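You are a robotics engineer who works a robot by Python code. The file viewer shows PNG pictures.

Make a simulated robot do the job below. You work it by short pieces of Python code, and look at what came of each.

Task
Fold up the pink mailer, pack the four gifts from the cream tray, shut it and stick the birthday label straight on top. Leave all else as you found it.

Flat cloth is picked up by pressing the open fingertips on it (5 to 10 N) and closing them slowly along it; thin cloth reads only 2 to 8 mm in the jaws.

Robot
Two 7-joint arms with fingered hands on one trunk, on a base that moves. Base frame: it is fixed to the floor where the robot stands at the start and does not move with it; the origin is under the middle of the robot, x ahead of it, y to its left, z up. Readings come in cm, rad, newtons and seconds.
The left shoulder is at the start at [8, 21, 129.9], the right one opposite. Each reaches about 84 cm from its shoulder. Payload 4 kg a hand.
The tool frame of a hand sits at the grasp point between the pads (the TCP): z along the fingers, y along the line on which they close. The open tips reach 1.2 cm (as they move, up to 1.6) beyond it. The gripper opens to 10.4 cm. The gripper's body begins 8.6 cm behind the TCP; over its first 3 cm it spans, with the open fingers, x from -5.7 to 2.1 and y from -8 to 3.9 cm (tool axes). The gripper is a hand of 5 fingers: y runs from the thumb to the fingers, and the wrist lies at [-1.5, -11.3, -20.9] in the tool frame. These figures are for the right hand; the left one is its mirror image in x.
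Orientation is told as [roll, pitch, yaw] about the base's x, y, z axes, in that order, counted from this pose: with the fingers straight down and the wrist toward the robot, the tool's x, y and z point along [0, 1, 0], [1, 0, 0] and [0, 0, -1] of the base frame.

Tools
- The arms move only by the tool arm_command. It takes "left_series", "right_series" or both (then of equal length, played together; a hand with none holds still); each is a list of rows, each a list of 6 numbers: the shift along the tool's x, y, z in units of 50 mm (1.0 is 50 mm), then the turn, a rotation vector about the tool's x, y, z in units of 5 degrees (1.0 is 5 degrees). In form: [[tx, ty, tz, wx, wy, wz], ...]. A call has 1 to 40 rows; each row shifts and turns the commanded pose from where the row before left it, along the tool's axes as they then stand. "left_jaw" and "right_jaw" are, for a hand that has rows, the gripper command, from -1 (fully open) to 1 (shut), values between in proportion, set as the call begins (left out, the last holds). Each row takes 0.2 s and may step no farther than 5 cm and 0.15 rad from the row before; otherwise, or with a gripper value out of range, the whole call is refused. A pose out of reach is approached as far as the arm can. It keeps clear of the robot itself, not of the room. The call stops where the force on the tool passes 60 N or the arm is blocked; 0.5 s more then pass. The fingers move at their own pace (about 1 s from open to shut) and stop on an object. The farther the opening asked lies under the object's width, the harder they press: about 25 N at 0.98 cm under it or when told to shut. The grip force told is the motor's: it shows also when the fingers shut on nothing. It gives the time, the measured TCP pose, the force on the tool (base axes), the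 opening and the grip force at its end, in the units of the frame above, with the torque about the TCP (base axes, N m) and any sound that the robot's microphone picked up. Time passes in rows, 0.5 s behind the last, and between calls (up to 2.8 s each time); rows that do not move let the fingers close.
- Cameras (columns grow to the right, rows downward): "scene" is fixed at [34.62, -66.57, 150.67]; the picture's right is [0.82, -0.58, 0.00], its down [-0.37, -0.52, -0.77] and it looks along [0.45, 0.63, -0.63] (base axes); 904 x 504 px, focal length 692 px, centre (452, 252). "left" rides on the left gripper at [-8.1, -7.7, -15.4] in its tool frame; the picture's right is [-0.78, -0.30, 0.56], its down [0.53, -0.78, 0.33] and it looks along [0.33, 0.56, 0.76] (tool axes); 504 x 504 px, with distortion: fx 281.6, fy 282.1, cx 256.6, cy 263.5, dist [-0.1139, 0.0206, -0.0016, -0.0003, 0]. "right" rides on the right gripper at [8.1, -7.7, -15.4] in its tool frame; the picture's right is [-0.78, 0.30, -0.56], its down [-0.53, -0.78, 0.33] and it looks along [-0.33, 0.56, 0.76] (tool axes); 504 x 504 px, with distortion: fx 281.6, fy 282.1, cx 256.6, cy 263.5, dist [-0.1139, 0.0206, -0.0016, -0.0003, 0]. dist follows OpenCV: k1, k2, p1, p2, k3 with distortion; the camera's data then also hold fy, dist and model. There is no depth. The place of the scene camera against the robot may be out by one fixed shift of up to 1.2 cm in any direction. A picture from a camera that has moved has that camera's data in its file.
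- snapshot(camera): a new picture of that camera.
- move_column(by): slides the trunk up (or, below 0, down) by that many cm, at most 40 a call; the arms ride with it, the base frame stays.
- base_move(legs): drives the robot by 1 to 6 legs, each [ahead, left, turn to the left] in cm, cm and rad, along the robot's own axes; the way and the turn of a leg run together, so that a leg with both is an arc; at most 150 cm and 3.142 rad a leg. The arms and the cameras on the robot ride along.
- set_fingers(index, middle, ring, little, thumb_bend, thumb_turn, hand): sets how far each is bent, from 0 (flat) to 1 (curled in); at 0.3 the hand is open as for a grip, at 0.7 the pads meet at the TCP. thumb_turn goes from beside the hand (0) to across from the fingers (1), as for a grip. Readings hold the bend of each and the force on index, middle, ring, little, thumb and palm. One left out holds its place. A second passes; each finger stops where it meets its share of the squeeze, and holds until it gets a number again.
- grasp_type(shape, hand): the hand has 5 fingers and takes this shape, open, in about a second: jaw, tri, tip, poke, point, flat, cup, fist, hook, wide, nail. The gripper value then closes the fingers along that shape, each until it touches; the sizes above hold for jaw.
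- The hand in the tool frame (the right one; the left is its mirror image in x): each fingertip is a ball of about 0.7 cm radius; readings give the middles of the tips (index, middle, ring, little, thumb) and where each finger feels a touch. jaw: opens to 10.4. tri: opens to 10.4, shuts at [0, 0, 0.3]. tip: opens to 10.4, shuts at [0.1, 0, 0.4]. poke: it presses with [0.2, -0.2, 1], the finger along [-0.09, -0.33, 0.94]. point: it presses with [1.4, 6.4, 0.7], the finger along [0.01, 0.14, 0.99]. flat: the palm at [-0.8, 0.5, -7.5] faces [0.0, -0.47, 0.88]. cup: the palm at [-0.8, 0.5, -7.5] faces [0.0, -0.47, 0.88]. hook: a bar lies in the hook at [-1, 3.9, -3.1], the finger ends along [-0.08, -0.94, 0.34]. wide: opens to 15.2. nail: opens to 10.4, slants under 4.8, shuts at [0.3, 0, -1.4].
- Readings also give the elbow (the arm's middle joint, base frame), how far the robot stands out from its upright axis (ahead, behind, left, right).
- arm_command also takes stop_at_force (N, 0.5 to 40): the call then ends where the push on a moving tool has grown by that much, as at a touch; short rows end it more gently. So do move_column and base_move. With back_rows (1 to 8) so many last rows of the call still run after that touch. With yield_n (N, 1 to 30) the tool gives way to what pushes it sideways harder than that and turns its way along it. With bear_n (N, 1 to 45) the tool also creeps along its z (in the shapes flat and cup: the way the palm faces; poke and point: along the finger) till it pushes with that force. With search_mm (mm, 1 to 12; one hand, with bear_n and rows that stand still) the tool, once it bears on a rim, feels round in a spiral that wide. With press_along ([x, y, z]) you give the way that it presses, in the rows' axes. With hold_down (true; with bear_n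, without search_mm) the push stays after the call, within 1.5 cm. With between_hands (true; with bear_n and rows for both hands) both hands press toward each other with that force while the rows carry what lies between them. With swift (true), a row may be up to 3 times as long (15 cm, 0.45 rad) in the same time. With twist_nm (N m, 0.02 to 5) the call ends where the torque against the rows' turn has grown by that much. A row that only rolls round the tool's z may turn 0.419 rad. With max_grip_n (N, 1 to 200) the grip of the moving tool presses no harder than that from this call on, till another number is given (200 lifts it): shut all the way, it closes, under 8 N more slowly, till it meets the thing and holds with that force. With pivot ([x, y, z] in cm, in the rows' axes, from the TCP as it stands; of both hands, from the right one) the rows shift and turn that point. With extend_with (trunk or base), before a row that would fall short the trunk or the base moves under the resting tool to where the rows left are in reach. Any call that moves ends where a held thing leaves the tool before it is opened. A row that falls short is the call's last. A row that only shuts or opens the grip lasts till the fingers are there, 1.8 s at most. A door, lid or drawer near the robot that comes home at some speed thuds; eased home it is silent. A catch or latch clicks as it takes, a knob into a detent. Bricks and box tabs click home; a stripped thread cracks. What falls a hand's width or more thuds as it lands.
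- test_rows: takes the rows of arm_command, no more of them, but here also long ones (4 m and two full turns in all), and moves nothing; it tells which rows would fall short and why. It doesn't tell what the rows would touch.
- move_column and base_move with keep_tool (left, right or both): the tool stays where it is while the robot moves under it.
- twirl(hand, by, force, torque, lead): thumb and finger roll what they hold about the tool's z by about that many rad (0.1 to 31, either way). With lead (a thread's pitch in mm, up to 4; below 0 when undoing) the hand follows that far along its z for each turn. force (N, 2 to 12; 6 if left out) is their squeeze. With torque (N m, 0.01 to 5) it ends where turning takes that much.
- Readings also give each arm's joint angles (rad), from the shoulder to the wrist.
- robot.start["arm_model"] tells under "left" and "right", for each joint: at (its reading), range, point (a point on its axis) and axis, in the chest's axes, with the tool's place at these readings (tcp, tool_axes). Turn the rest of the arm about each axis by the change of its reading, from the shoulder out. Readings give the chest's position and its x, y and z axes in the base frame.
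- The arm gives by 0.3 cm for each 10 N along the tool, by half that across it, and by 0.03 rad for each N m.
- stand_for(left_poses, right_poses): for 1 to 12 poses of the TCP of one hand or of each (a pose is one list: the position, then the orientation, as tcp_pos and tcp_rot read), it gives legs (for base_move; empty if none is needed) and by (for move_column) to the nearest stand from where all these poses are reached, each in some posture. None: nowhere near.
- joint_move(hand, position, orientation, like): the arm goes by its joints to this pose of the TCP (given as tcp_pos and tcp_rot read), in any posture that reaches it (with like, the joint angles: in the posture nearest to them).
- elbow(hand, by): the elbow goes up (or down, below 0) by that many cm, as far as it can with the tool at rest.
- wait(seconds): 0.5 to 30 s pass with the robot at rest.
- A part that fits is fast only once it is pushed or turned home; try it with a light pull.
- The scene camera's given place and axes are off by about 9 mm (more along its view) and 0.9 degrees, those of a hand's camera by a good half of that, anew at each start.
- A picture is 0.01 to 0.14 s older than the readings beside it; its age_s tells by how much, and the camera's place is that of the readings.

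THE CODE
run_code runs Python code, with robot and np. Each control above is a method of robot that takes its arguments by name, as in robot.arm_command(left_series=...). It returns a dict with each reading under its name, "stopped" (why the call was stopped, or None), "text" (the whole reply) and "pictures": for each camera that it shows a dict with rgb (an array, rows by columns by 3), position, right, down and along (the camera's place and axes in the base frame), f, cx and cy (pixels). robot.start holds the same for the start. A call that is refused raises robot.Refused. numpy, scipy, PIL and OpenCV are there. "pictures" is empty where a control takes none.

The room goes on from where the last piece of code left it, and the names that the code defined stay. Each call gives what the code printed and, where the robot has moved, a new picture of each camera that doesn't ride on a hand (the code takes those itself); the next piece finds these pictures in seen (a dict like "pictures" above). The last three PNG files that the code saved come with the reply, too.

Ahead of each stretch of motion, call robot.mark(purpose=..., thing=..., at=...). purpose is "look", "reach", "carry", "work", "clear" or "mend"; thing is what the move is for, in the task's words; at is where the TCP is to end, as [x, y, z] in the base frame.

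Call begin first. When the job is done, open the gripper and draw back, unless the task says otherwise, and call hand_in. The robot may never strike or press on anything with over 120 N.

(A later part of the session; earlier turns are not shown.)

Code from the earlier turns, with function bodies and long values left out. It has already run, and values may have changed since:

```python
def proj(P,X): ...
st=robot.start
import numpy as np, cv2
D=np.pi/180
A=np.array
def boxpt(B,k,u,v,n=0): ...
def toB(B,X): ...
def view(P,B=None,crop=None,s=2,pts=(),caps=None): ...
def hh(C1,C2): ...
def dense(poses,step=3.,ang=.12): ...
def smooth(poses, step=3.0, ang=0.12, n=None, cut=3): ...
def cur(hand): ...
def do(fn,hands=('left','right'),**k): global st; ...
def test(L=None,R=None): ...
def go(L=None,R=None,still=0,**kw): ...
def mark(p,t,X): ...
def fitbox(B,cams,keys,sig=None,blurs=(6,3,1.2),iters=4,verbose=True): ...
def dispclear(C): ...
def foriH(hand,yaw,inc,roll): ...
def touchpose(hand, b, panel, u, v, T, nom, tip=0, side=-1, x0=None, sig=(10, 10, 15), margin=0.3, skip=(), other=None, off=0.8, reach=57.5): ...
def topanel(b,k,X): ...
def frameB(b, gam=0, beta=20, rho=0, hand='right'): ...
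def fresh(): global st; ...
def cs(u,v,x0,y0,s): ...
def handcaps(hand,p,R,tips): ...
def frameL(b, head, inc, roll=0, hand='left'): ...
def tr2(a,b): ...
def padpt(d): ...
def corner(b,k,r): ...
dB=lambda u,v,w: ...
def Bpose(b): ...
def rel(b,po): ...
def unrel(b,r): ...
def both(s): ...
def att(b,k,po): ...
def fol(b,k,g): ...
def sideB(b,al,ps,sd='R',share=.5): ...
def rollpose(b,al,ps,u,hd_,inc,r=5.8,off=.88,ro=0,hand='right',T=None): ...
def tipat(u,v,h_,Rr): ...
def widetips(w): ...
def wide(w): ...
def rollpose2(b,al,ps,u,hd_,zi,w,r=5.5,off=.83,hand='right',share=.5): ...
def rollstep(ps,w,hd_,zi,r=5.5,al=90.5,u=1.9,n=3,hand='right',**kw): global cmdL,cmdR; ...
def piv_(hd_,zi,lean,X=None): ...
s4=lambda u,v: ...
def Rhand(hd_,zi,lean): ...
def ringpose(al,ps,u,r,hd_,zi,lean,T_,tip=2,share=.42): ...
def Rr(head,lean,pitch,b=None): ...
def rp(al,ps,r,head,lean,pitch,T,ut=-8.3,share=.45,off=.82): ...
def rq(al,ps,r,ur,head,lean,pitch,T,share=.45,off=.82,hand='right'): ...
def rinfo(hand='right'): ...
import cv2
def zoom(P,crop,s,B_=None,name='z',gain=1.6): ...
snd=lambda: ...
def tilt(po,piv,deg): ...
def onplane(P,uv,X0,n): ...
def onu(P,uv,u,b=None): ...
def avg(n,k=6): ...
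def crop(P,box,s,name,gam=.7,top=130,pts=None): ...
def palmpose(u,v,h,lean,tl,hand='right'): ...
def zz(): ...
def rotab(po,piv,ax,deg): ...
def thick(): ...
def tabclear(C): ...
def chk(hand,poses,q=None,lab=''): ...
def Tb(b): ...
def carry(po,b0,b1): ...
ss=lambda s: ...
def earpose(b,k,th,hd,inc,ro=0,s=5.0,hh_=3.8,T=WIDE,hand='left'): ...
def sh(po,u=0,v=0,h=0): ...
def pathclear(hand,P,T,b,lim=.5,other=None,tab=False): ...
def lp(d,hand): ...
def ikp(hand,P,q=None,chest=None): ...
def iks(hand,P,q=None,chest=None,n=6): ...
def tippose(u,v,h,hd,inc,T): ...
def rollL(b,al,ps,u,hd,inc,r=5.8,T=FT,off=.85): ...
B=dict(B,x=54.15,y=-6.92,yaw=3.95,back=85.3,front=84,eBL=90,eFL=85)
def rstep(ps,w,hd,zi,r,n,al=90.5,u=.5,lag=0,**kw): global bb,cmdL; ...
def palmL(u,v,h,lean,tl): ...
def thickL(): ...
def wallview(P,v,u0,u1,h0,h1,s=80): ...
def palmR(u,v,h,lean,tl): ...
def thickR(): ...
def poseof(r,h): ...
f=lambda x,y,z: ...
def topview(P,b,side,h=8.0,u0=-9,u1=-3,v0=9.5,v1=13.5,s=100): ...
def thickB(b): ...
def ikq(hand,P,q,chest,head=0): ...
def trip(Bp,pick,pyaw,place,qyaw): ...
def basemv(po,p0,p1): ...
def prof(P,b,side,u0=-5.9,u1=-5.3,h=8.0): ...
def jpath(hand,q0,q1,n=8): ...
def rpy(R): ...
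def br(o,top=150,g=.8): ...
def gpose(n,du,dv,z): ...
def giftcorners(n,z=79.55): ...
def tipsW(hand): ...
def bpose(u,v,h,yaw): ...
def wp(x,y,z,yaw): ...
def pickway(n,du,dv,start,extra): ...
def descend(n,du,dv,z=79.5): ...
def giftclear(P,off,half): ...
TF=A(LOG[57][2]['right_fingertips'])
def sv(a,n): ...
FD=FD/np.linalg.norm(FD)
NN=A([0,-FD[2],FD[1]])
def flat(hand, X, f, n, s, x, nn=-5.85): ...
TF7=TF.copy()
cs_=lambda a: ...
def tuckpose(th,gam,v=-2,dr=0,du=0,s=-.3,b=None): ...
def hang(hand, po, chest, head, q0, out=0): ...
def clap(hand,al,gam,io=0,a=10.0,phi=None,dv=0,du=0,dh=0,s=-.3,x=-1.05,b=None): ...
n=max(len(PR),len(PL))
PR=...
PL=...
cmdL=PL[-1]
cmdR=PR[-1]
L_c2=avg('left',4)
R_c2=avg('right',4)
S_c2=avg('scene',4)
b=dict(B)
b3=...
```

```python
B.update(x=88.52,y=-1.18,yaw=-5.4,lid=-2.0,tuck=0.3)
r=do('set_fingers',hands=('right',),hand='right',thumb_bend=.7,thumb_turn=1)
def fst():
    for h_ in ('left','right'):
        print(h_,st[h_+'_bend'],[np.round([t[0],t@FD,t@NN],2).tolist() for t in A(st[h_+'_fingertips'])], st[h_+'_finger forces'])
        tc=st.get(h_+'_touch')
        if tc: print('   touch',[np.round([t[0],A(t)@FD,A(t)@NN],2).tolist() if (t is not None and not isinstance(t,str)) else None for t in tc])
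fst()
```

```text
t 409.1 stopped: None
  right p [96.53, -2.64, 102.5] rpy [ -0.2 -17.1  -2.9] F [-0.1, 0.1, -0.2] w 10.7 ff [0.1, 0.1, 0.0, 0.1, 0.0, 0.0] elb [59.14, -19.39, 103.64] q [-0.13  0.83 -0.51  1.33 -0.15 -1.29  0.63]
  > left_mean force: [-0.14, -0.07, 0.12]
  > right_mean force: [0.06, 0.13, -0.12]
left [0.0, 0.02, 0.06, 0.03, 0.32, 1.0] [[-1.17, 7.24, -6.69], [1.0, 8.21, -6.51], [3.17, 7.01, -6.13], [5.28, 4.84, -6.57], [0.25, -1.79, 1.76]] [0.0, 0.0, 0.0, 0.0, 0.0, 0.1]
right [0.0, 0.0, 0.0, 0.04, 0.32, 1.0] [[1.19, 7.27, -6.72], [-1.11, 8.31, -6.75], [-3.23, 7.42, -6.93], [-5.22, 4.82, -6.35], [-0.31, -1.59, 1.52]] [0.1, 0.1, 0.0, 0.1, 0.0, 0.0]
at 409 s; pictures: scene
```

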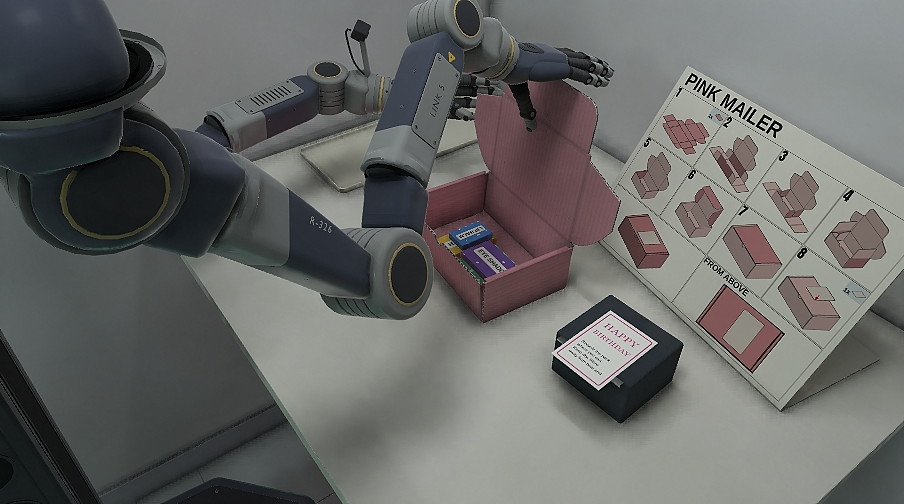

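```python
TFR=TF.copy(); TFR[4]=st['right_fingertips'][4]
TFL=TF.copy(); TFL[4]=A(st['left_fingertips'][4])*[-1,1,1]
tp=lambda th,gam,dr=0,du=0: tuckpose(th,gam,v=-1.2,dr=dr,du=du,s=-.8)
P=dense([cmdR,tp(.3,8,.45)],.5,.04)+[tp(.3,8,d) for d in np.arange(.3,-.8,-.13)]
print(len(P)); print(pathclear('right',P[:6],TFR,B,.6))
mark('work','pink mailer tuck flap',tp(.3,8)[0])
r=go(R=P,stop_at_force=7)
print(np.round(toB(B,cur('right')[0])-toB(B,tp(.3,8)[0]),2)); fst()
L_c3=avg('left',3); R_c3=avg('right',3); 
sv(view(L_c3,B,(252,200,504,452),4),'l.png'); sv(view(R_c3,B,None,2),'r.png')
```

```text
15
{'tuck': (0.23, 'thumb3', 5), 'lid': (0.26, 'thumb3', 5)}
t 412.4 stopped: None
  right p [98.68, -2.49, 100.54] rpy [ -0.1 -21.   -5.5] F [-0.5, -0.3, -0.1] w 10.92 ff [0.0, 0.1, 0.0, 0.0, 0.0, 0.0] elb [58.43, -19.15, 103.25] q [-0.15  0.82 -0.52  1.24 -0.26 -1.18  0.74]
  > right joints allow a turn about the tool's z of: [1.396, -2.094]
  err right [ 0.25 -0.17 -0.11] 0.1
[ 0.26 -0.15 -0.85]
left [0.0, 0.02, 0.06, 0.08, 0.32, 1.0] [[-1.17, 7.24, -6.69], [1.0, 8.21, -6.51], [3.17, 7.01, -6.13], [5.24, 4.75, -6.11], [0.25, -1.74, 1.82]] [0.1, 0.0, 0.1, 0.1, 0.0, 0.0]
right [0.0, 0.0, 0.0, 0.03, 0.32, 1.0] [[1.19, 7.27, -6.72], [-1.11, 8.31, -6.75], [-3.23, 7.42, -6.93], [-5.17, 4.89, -6.43], [-0.31, -1.7, 1.6]] [0.0, 0.1, 0.0, 0.0, 0.0, 0.0]
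at 412 s; pictures: scene, l.png, r.png
```

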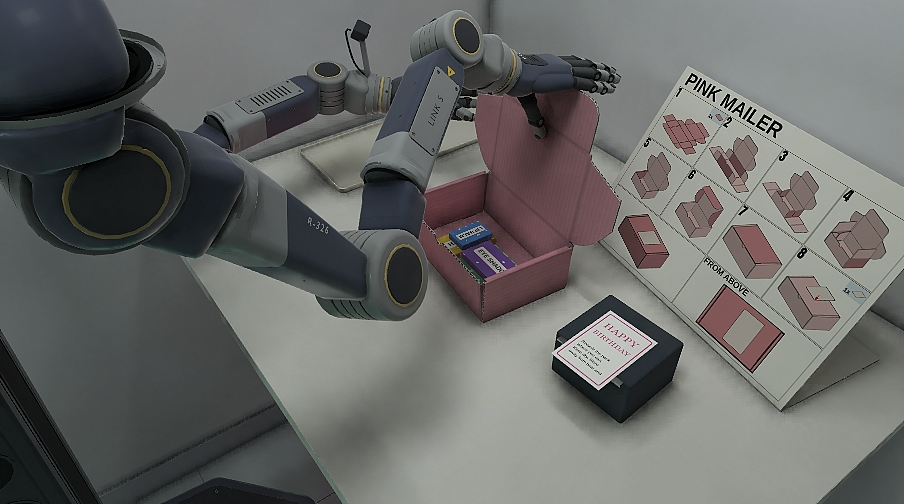

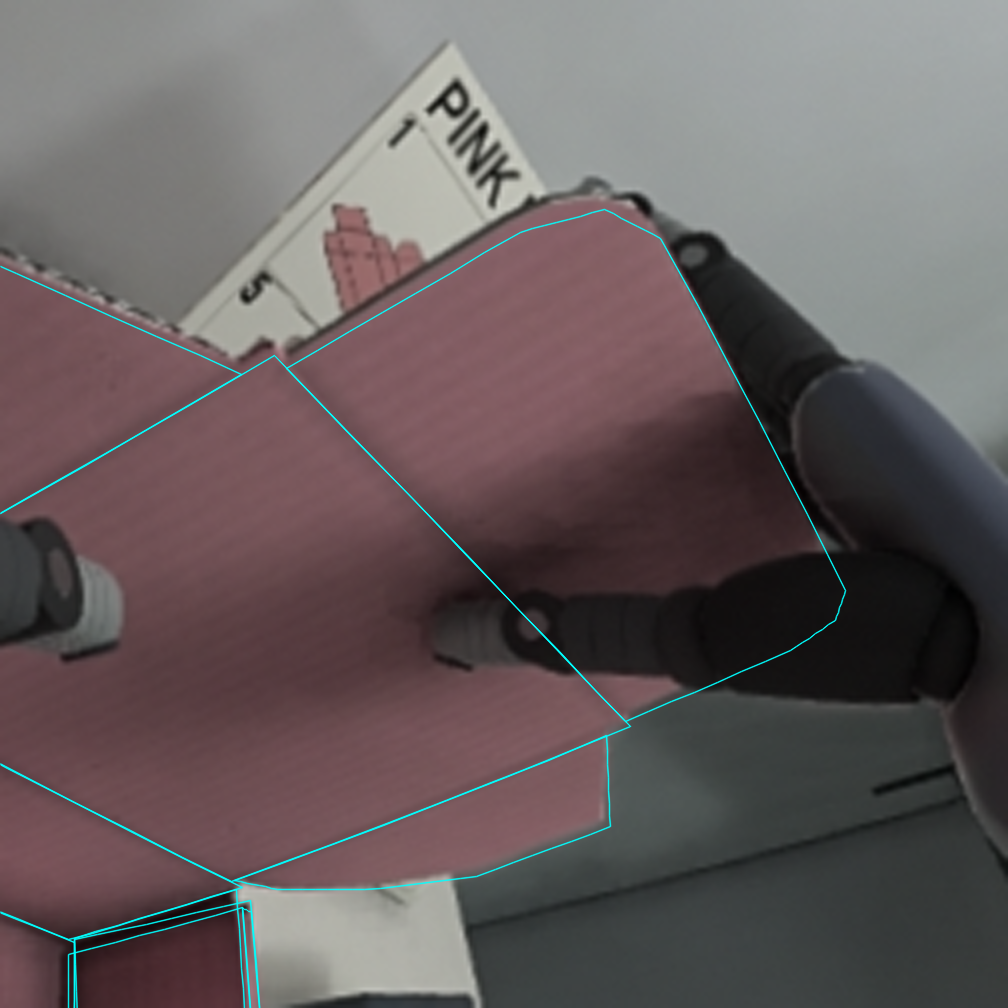

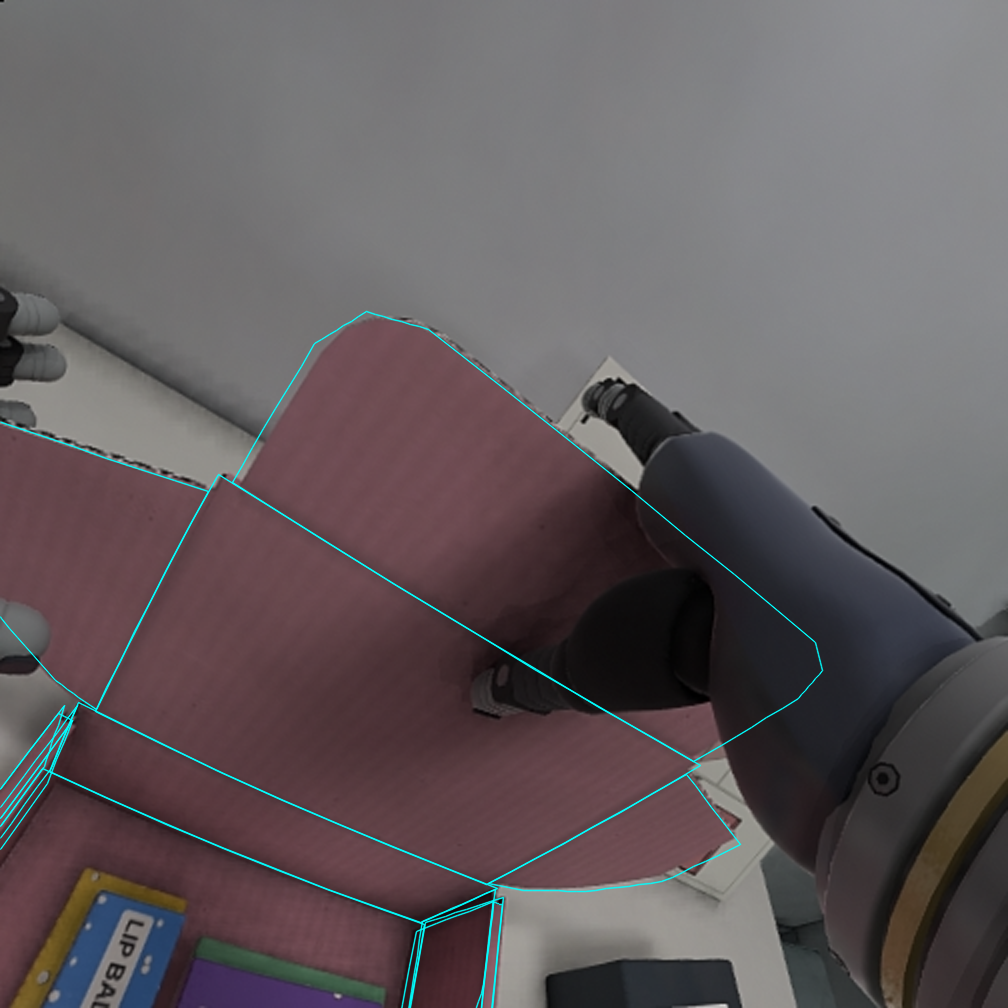

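```python
def sideview(Pc,hand,x,s0=-10,s1=10,n0=-11,n1=4,sc=50,gam=.6,top=170):
    p,R=cur(hand)
    S,N=np.meshgrid(np.arange(s0,s1,1/sc),np.arange(n0,n1,1/sc))
    X=p+(A([x,0,0])+S[...,None]*FD+N[...,None]*NN)@R.T
    uv=A(proj(Pc,X.reshape(-1,3))).reshape(S.shape+(2,)).astype(np.float32)
    im=cv2.remap(np.asarray(Pc['rgb']).astype(np.float32),uv[...,0],uv[...,1],cv2.INTER_CUBIC)
    im=(np.clip(im/top,0,1)**gam*255).astype(np.uint8).copy()
    for s in range(s0,s1):
        for n in range(n0,n1): cv2.circle(im,(int((s-s0)*sc),int((n-n0)*sc)),2 if (s%5 or n%5) else 4,(0,255,255),-1)
        cv2.putText(im,str(s),(int((s-s0)*sc)+2,14),0,.45,(255,255,0),1)
    for n in range(n0,n1): cv2.putText(im,str(n),(2,int((n-n0)*sc)-2),0,.45,(255,255,0),1)
    return im
L_c3=avg('left',8); S_c3=avg('scene',8)
sv(sideview(L_c3,'right',1.15),'l.png'); sv(sideview(S_c3,'right',-5.0),'s.png')
R_c3=avg('right',8); sv(sideview(R_c3,'right',1.15),'r.png')
b2=fitbox(dict(B),[L_c3,R_c3,S_c3],['x','y','yaw','lid','tuck'],blurs=(3,1.2),verbose=False)
print({k:round(float(b2[k]),2) for k in ['x','y','yaw','lid','tuck']})
p,R=cur('right')
for v_ in (1,-1,-3,-5):
    t=R.T@(boxpt(b2,'tuck',15.15+14.4+7.1,v_)-p); print(np.round([t[0],t@FD,t@NN],2))
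```

```text
{'x': 88.5, 'y': -1.21, 'yaw': -5.49, 'lid': -2.57, 'tuck': 0.5}
[ 1.3  -1.11 -6.64]
[-0.7  -1.11 -6.64]
[-2.7  -1.11 -6.64]
[-4.7  -1.11 -6.64]
at 412 s; pictures: l.png, s.png, r.png
```

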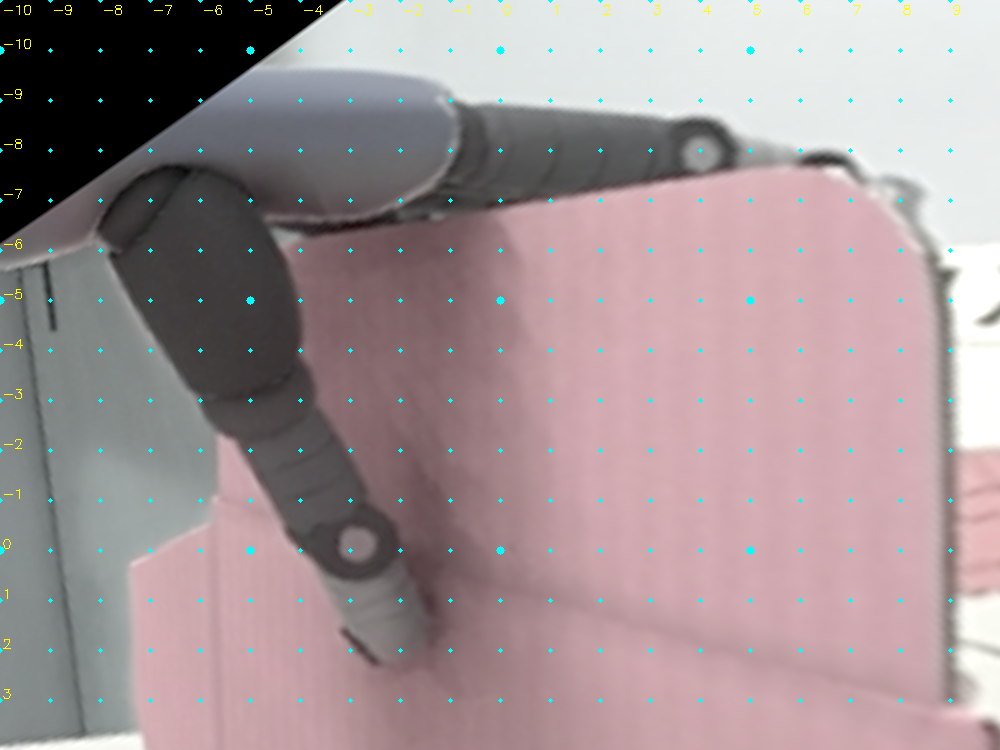

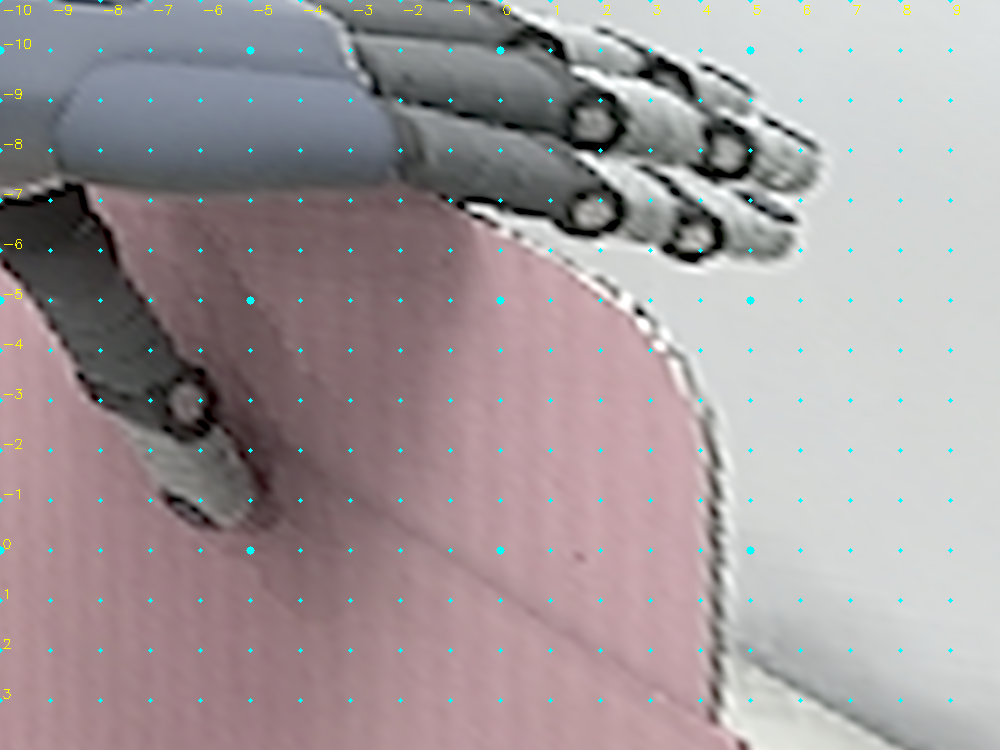

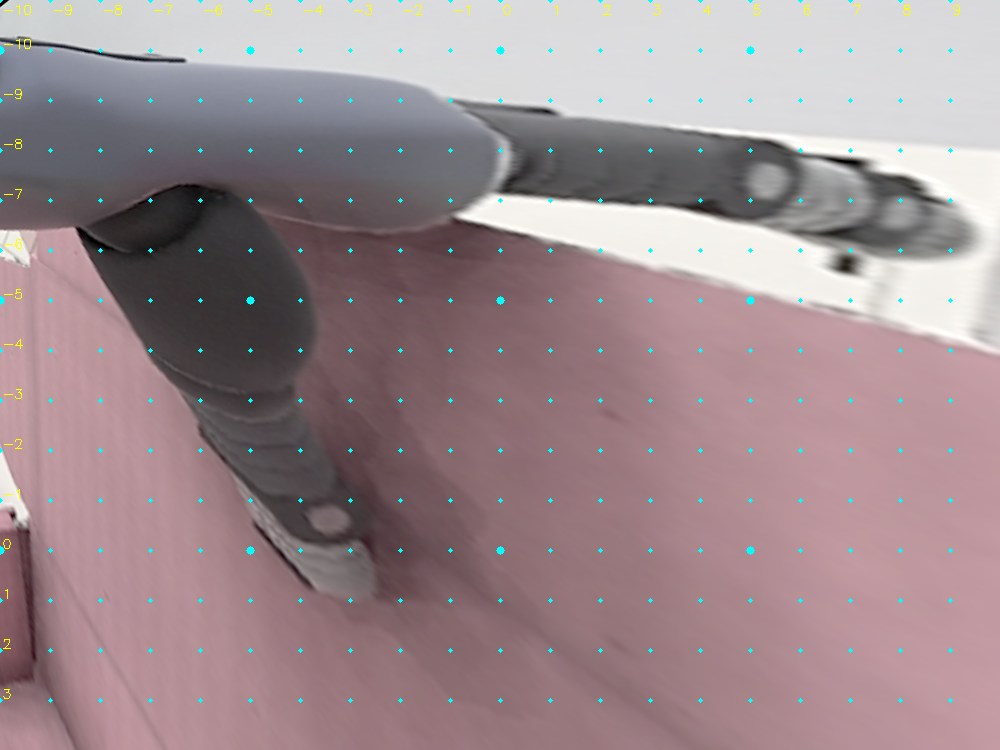

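```python
def tuckpose(th,gam,v=-1.2,dr=0,du=0,s=-2.5,nn=-6.8,b=None):
    b=b or B
    cr=toB(B,boxpt(b,'lid',15.15+14.4,0)); lam=(90-b['back'])-b['lid']
    c,s_=cs_(th-lam); X=A([cr[0]-7.1*s_+du+.1,v,cr[2]+7.1*c+dr])
    c,s_=cs_(gam); return flat('right',X,(c,0,-s_),(-s_,0,-c),s,-1,nn)
cmdR=cur('right')
tp=lambda th,gam,dr=0,du=0: tuckpose(th,gam,dr=dr,du=du)
P=dense([cmdR,tp(.3,14,.5,-.6),tp(.3,19,.35)],.5,.05)+[tp(.3,19,d) for d in np.arange(.22,-.7,-.13)]
print(len(P)); print(pathclear('right',P[:8],TFR,B,.6,))
print(np.round([toB(B,po[0]+po[1]@TFR[4]) for po in P],2))
```

```text
14
{'lid': (-0.15, 'thumb3', 0), 'tuck': (-1.0, 'lit1', 7)}
[[ 8.45 -0.66 21.11]
 [ 8.39 -0.61 21.18]
 [ 8.32 -0.56 21.26]
 [ 8.26 -0.51 21.35]
 [ 8.2  -0.51 21.33]
 [ 8.15 -0.51 21.33]
 [ 8.15 -0.51 21.2 ]
 [ 8.15 -0.51 21.07]
 [ 8.15 -0.51 20.94]
 [ 8.15 -0.51 20.81]
 [ 8.15 -0.51 20.68]
 [ 8.15 -0.51 20.55]
 [ 8.15 -0.51 20.42]
 [ 8.15 -0.51 20.29]]
at 412 s; pictures: none, as the robot has not moved
```

```python
mark('work','pink mailer tuck flap',tp(.3,19)[0])
r=go(R=P,stop_at_force=7)
print(np.round(toB(B,cur('right')[0])-toB(B,tp(.3,19)[0]),2)); fst(); print(st['right_mean force'] if 'right_mean force' in st else None)
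L_c3=avg('left',4); 
sv(view(L_c3,B,(252,200,504,452),4),'l.png'); sv(sideview(L_c3,'right',1.15),'r.png')
```

```text
t 415.8 stopped: stopped in row 13 (right hand): the force on the tool changed by as much as was asked; the commanded pose now lies on the row's line, as far along as the tool got
  right p [98.52, -2.08, 99.93] rpy [  0.3 -10.5  -5.6] F [0.4, -0.1, 2.5] w 10.69 ff [0.1, 0.0, 0.0, 0.4, 0.1, 1.8] elb [60.94, -17.72, 105.57] q [-0.19  0.93 -0.46  1.11 -0.1  -1.28  0.65]
  > right_touch: [-, -, -, [-4.93, 1.67, -7.31], -]
  > right joints allow a turn about the tool's z of: [1.222, -1.745]
  > stopped in row 13 (right hand): the force on the tool changed by as much as was asked; the commanded pose now lies on the row's line, as far along as the tool got
  err right [-0.08  0.25  0.57] 0.6
[-0.11  0.25 -0.12]
left [0.0, 0.02, 0.06, 0.08, 0.32, 1.0] [[-1.17, 7.24, -6.69], [1.0, 8.21, -6.51], [3.17, 7.01, -6.13], [5.17, 4.7, -6.06], [0.25, -1.74, 1.82]] [0.0, 0.0, 0.0, 0.0, 0.2, 0.0]
right [0.0, 0.0, 0.0, 0.02, 0.32, 1.0] [[1.19, 7.27, -6.72], [-1.11, 8.31, -6.75], [-3.23, 7.42, -6.93], [-5.24, 4.86, -6.41], [-0.38, -1.51, 1.55]] [0.1, 0.0, 0.0, 0.4, 0.1, 1.8]
   touch [None, None, None, [-4.93, -2.08, -7.2], None]
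None
at 416 s; pictures: scene, l.png, r.png
```

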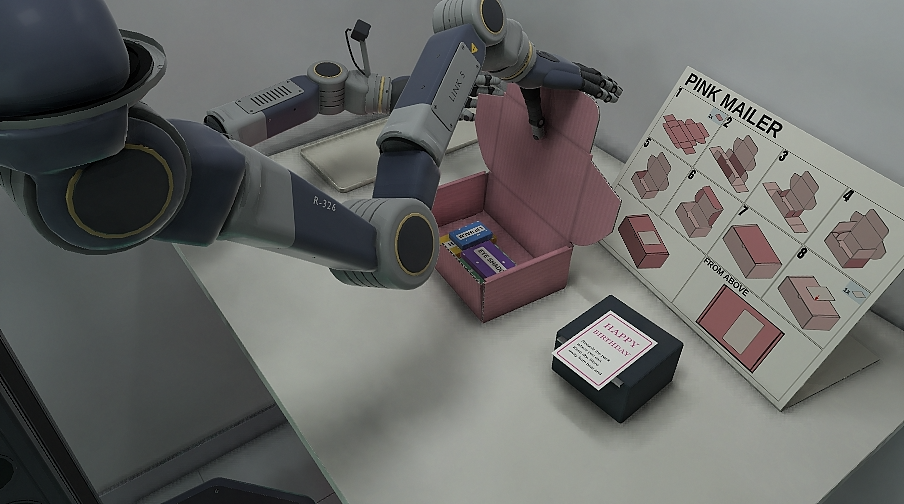

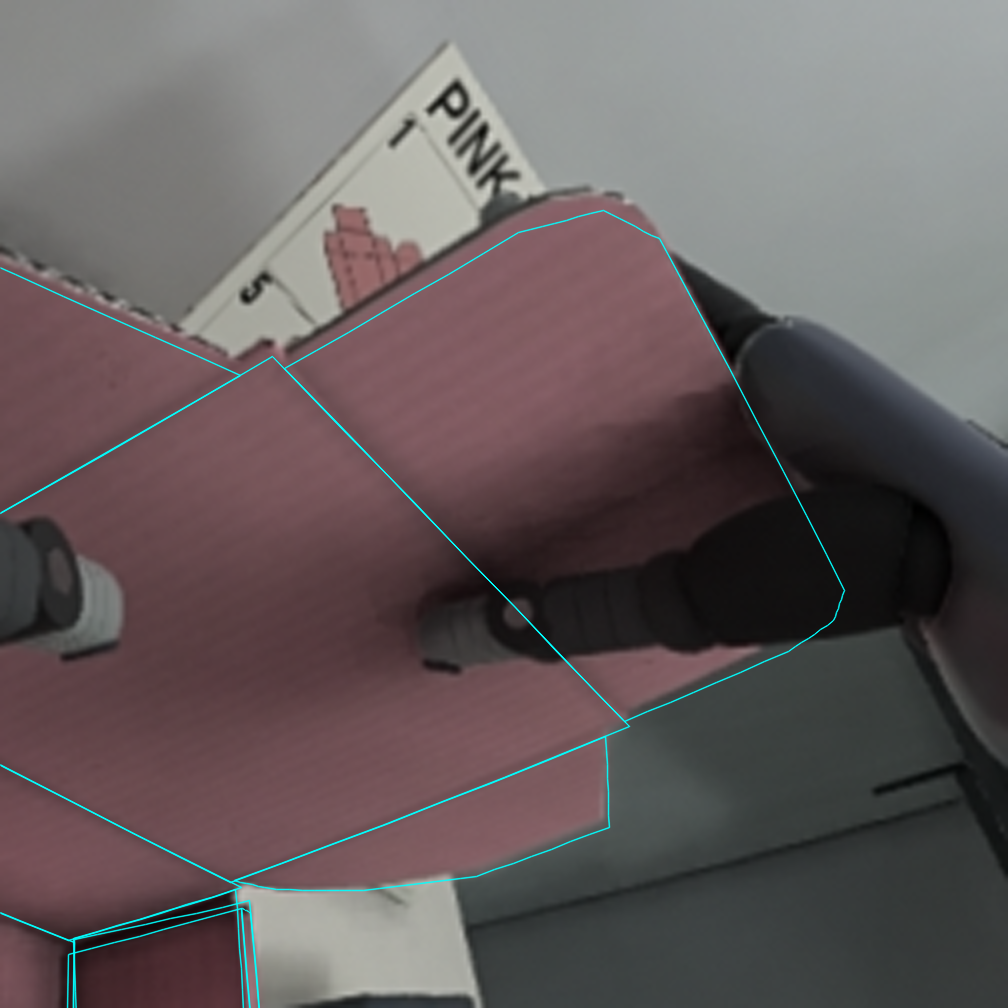

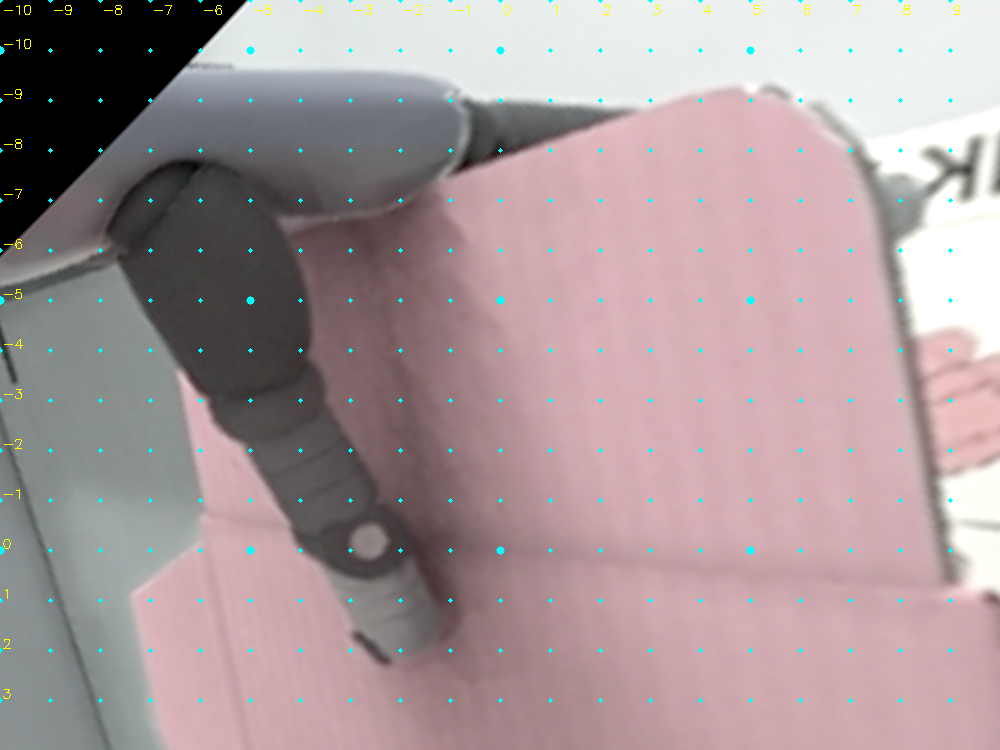

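```python
c0=cur('right'); off=c0[0]-tp(.3,19,-.12)[0]; print(np.round(off,2))
o_=lambda po:(po[0]+off*[1,1,0],po[1])
P=[c0]+[o_(tp(.3,19,d)) for d in (-.35,-.55,-.7)]+[o_(tp(.3+d,19-d,-.7)) for d in (2.5,5.5,9,12.5,16,19.5,22)]+[o_(tp(t,-3,-.65)) for t in (27,32,37)]
mark('work','pink mailer tuck flap',P[-1][0])
r=go(R=P,stop_at_force=24); cmdR=P[-1]
fst()
L_c3=avg('left',4); R_c3=avg('right',4); S_c3=avg('scene',4)
b2=fitbox(dict(B,tuck=40),[L_c3,R_c3,S_c3],['x','y','yaw','lid','tuck'],blurs=(5,3,1.2),verbose=False)
print({k:round(float(b2[k]),2) for k in ['x','y','yaw','lid','tuck']})
sv(view(L_c3,b2,(252,200,504,452),4),'l.png'); sv(view(R_c3,b2,None,2),'r.png')
```

```text
[-0.08  0.25  0.  ]
t 419.0 stopped: None
  right p [96.68, -1.99, 100.12] rpy [ -0.5 -32.1  -4.7] F [-0.6, -1.2, 17.7] w 11.12 ff [0.0, 0.0, 0.0, 6.1, 0.0, 10.7] elb [54.73, -19.59, 100.28] q [-0.14  0.65 -0.57  1.36 -0.51 -1.03  0.86]
  > right_touch: [-, -, -, [-4.86, 2.11, -7.37], -]
  > right joints allow a turn about the tool's z of: [1.92, -2.967]
  err right [-0.2  -0.07  1.16] 0.6
left [0.0, 0.02, 0.06, 0.0, 0.32, 1.0] [[-1.17, 7.24, -6.69], [1.0, 8.21, -6.51], [3.17, 7.01, -6.13], [5.34, 4.87, -6.89], [0.25, -1.74, 1.82]] [0.0, 0.1, 0.0, 0.1, 0.0, 0.0]
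right [0.0, 0.0, 0.0, 0.0, 0.32, 0.99] [[1.19, 7.27, -6.72], [-1.11, 8.31, -6.75], [-3.23, 7.42, -6.93], [-5.65, 4.89, -7.02], [0.12, -1.93, 1.9]] [0.0, 0.0, 0.0, 6.1, 0.0, 10.7]
   touch [None, None, None, [-4.86, -1.73, -7.47], None]
{'x': 88.42, 'y': -1.23, 'yaw': -6.05, 'lid': 4.27, 'tuck': 12.39}
at 419 s; pictures: scene, l.png, r.png
```

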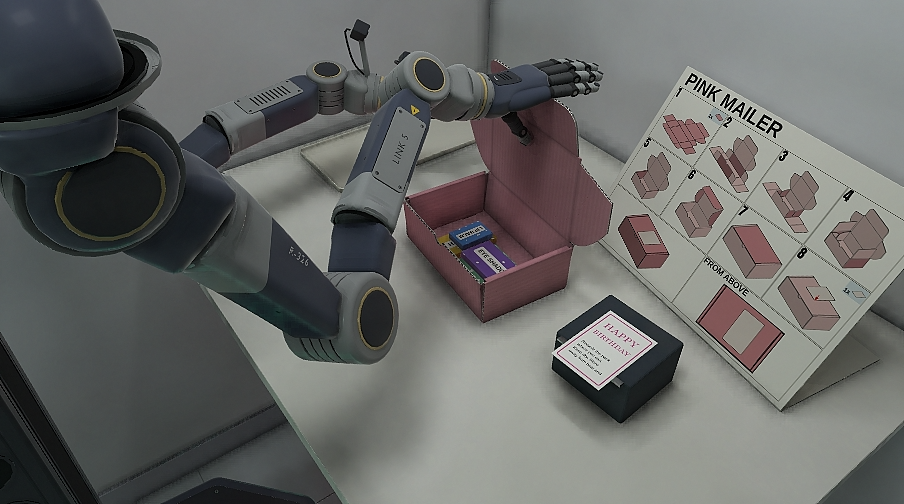

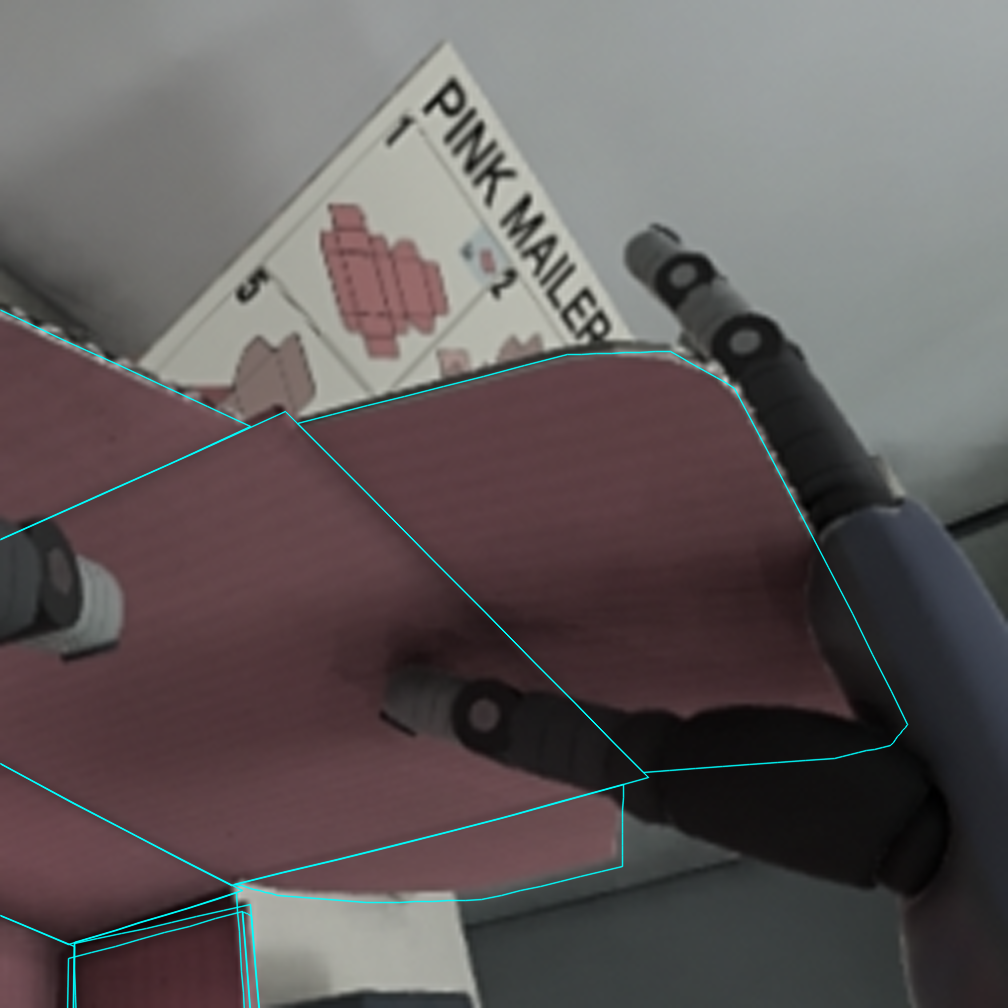

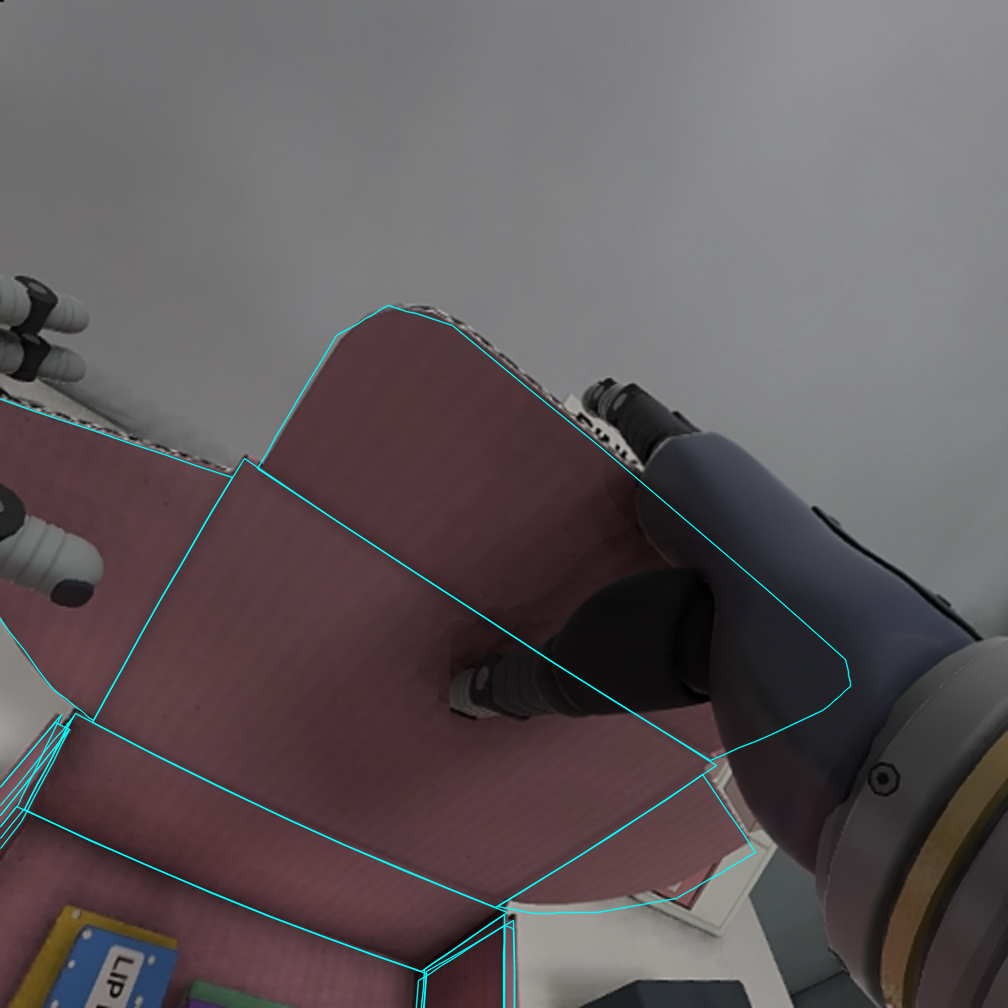

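```python
cp=A([-1,0,0])-1.7*FD-7.0*NN
tipb=lambda po: toB(B,po[0]+po[1]@cp)
print(np.round(tipb(cmdR),2),np.round(tipb(cur('right')),2),np.round(toB(B,boxpt(b2,'tuck',15.15+14.4+7.1,-2)),2))
t0_=tipb(cmdR); cr=toB(B,boxpt(B,'lid',15.15+14.4,0))
way=[(t0_[0]-.05,t0_[2]-.25),(t0_[0]-.15,t0_[2]-.5),(t0_[0]-.5,t0_[2]-.8),(t0_[0]-1.2,t0_[2]-1.15)]+[(cr[0]+.1-7.1*np.sin(t*D),cr[2]+7.1*np.cos(t*D)) for t in (56,62,68,74,80,84,86,86,86)]
print(np.round(way,2).tolist())
P=[cmdR]+[sh(cmdR,u_-t0_[0],0,h_-t0_[2]) for u_,h_ in way]
mark('work','pink mailer tuck flap',P[-1][0])
r=go(R=P,stop_at_force=20); cmdR=P[-1]
fst()
L_c3=avg('left',4); R_c3=avg('right',4); S_c3=avg('scene',4)
b2=fitbox(dict(B,tuck=88),[L_c3,R_c3,S_c3],['x','y','yaw','lid','tuck'],blurs=(5,3,1.2),verbose=False)
print({k:round(float(b2[k]),2) for k in ['x','y','yaw','lid','tuck']})
sv(view(L_c3,b2,None,2),'l.png'); sv(view(R_c3,b2,None,2),'r.png')
```

```text
[ 6.33 -0.95 27.71] [ 6.13 -1.   28.88] [ 5.95 -2.13 29.05]
[[6.28, 27.46], [6.18, 27.21], [5.83, 26.91], [5.13, 26.56], [3.47, 26.04], [3.08, 25.4], [2.77, 24.73], [2.53, 24.03], [2.36, 23.3], [2.29, 22.81], [2.27, 22.56], [2.27, 22.56], [2.27, 22.56]]
t 423.1 stopped: None
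  right p [92.77, -1.66, 93.84] rpy [ -0.3 -31.7  -4.9] F [0.1, 0.1, 2.7] w 11.12 ff [0.0, 0.1, 0.0, 0.7, 0.0, 2.1] elb [50.11, -20.02, 97.56] q [-0.14  0.46 -0.61  1.4  -0.67 -0.97  0.99]
  > left_mean force: [0.13, 0.03, -0.32]
  > right_mean force: [-1.03, 0.01, 2.88]
  > right_touch: [-, -, -, [-4.76, 1.89, -7.29], -]
  > right joints allow a turn about the tool's z of: [2.269, -3.84]
  err right [-0.07 -0.12  0.03] 0.5
left [0.0, 0.02, 0.06, 0.0, 0.32, 1.0] [[-1.17, 7.24, -6.69], [1.0, 8.21, -6.51], [3.17, 7.01, -6.13], [5.34, 4.87, -6.89], [0.25, -1.73, 1.69]] [0.0, 0.1, 0.0, 0.0, 0.0, 0.0]
right [0.0, 0.0, 0.0, 0.0, 0.32, 1.0] [[1.19, 7.27, -6.72], [-1.11, 8.31, -6.75], [-3.23, 7.42, -6.93], [-4.99, 5.02, -7.71], [-0.16, -1.91, 1.83]] [0.0, 0.1, 0.0, 0.7, 0.0, 2.1]
   touch [None, None, None, [-4.76, -1.88, -7.29], None]
{'x': 88.42, 'y': -1.21, 'yaw': -5.9, 'lid': -2.99, 'tuck': 88.19}
at 423 s; pictures: scene, l.png, r.png
```

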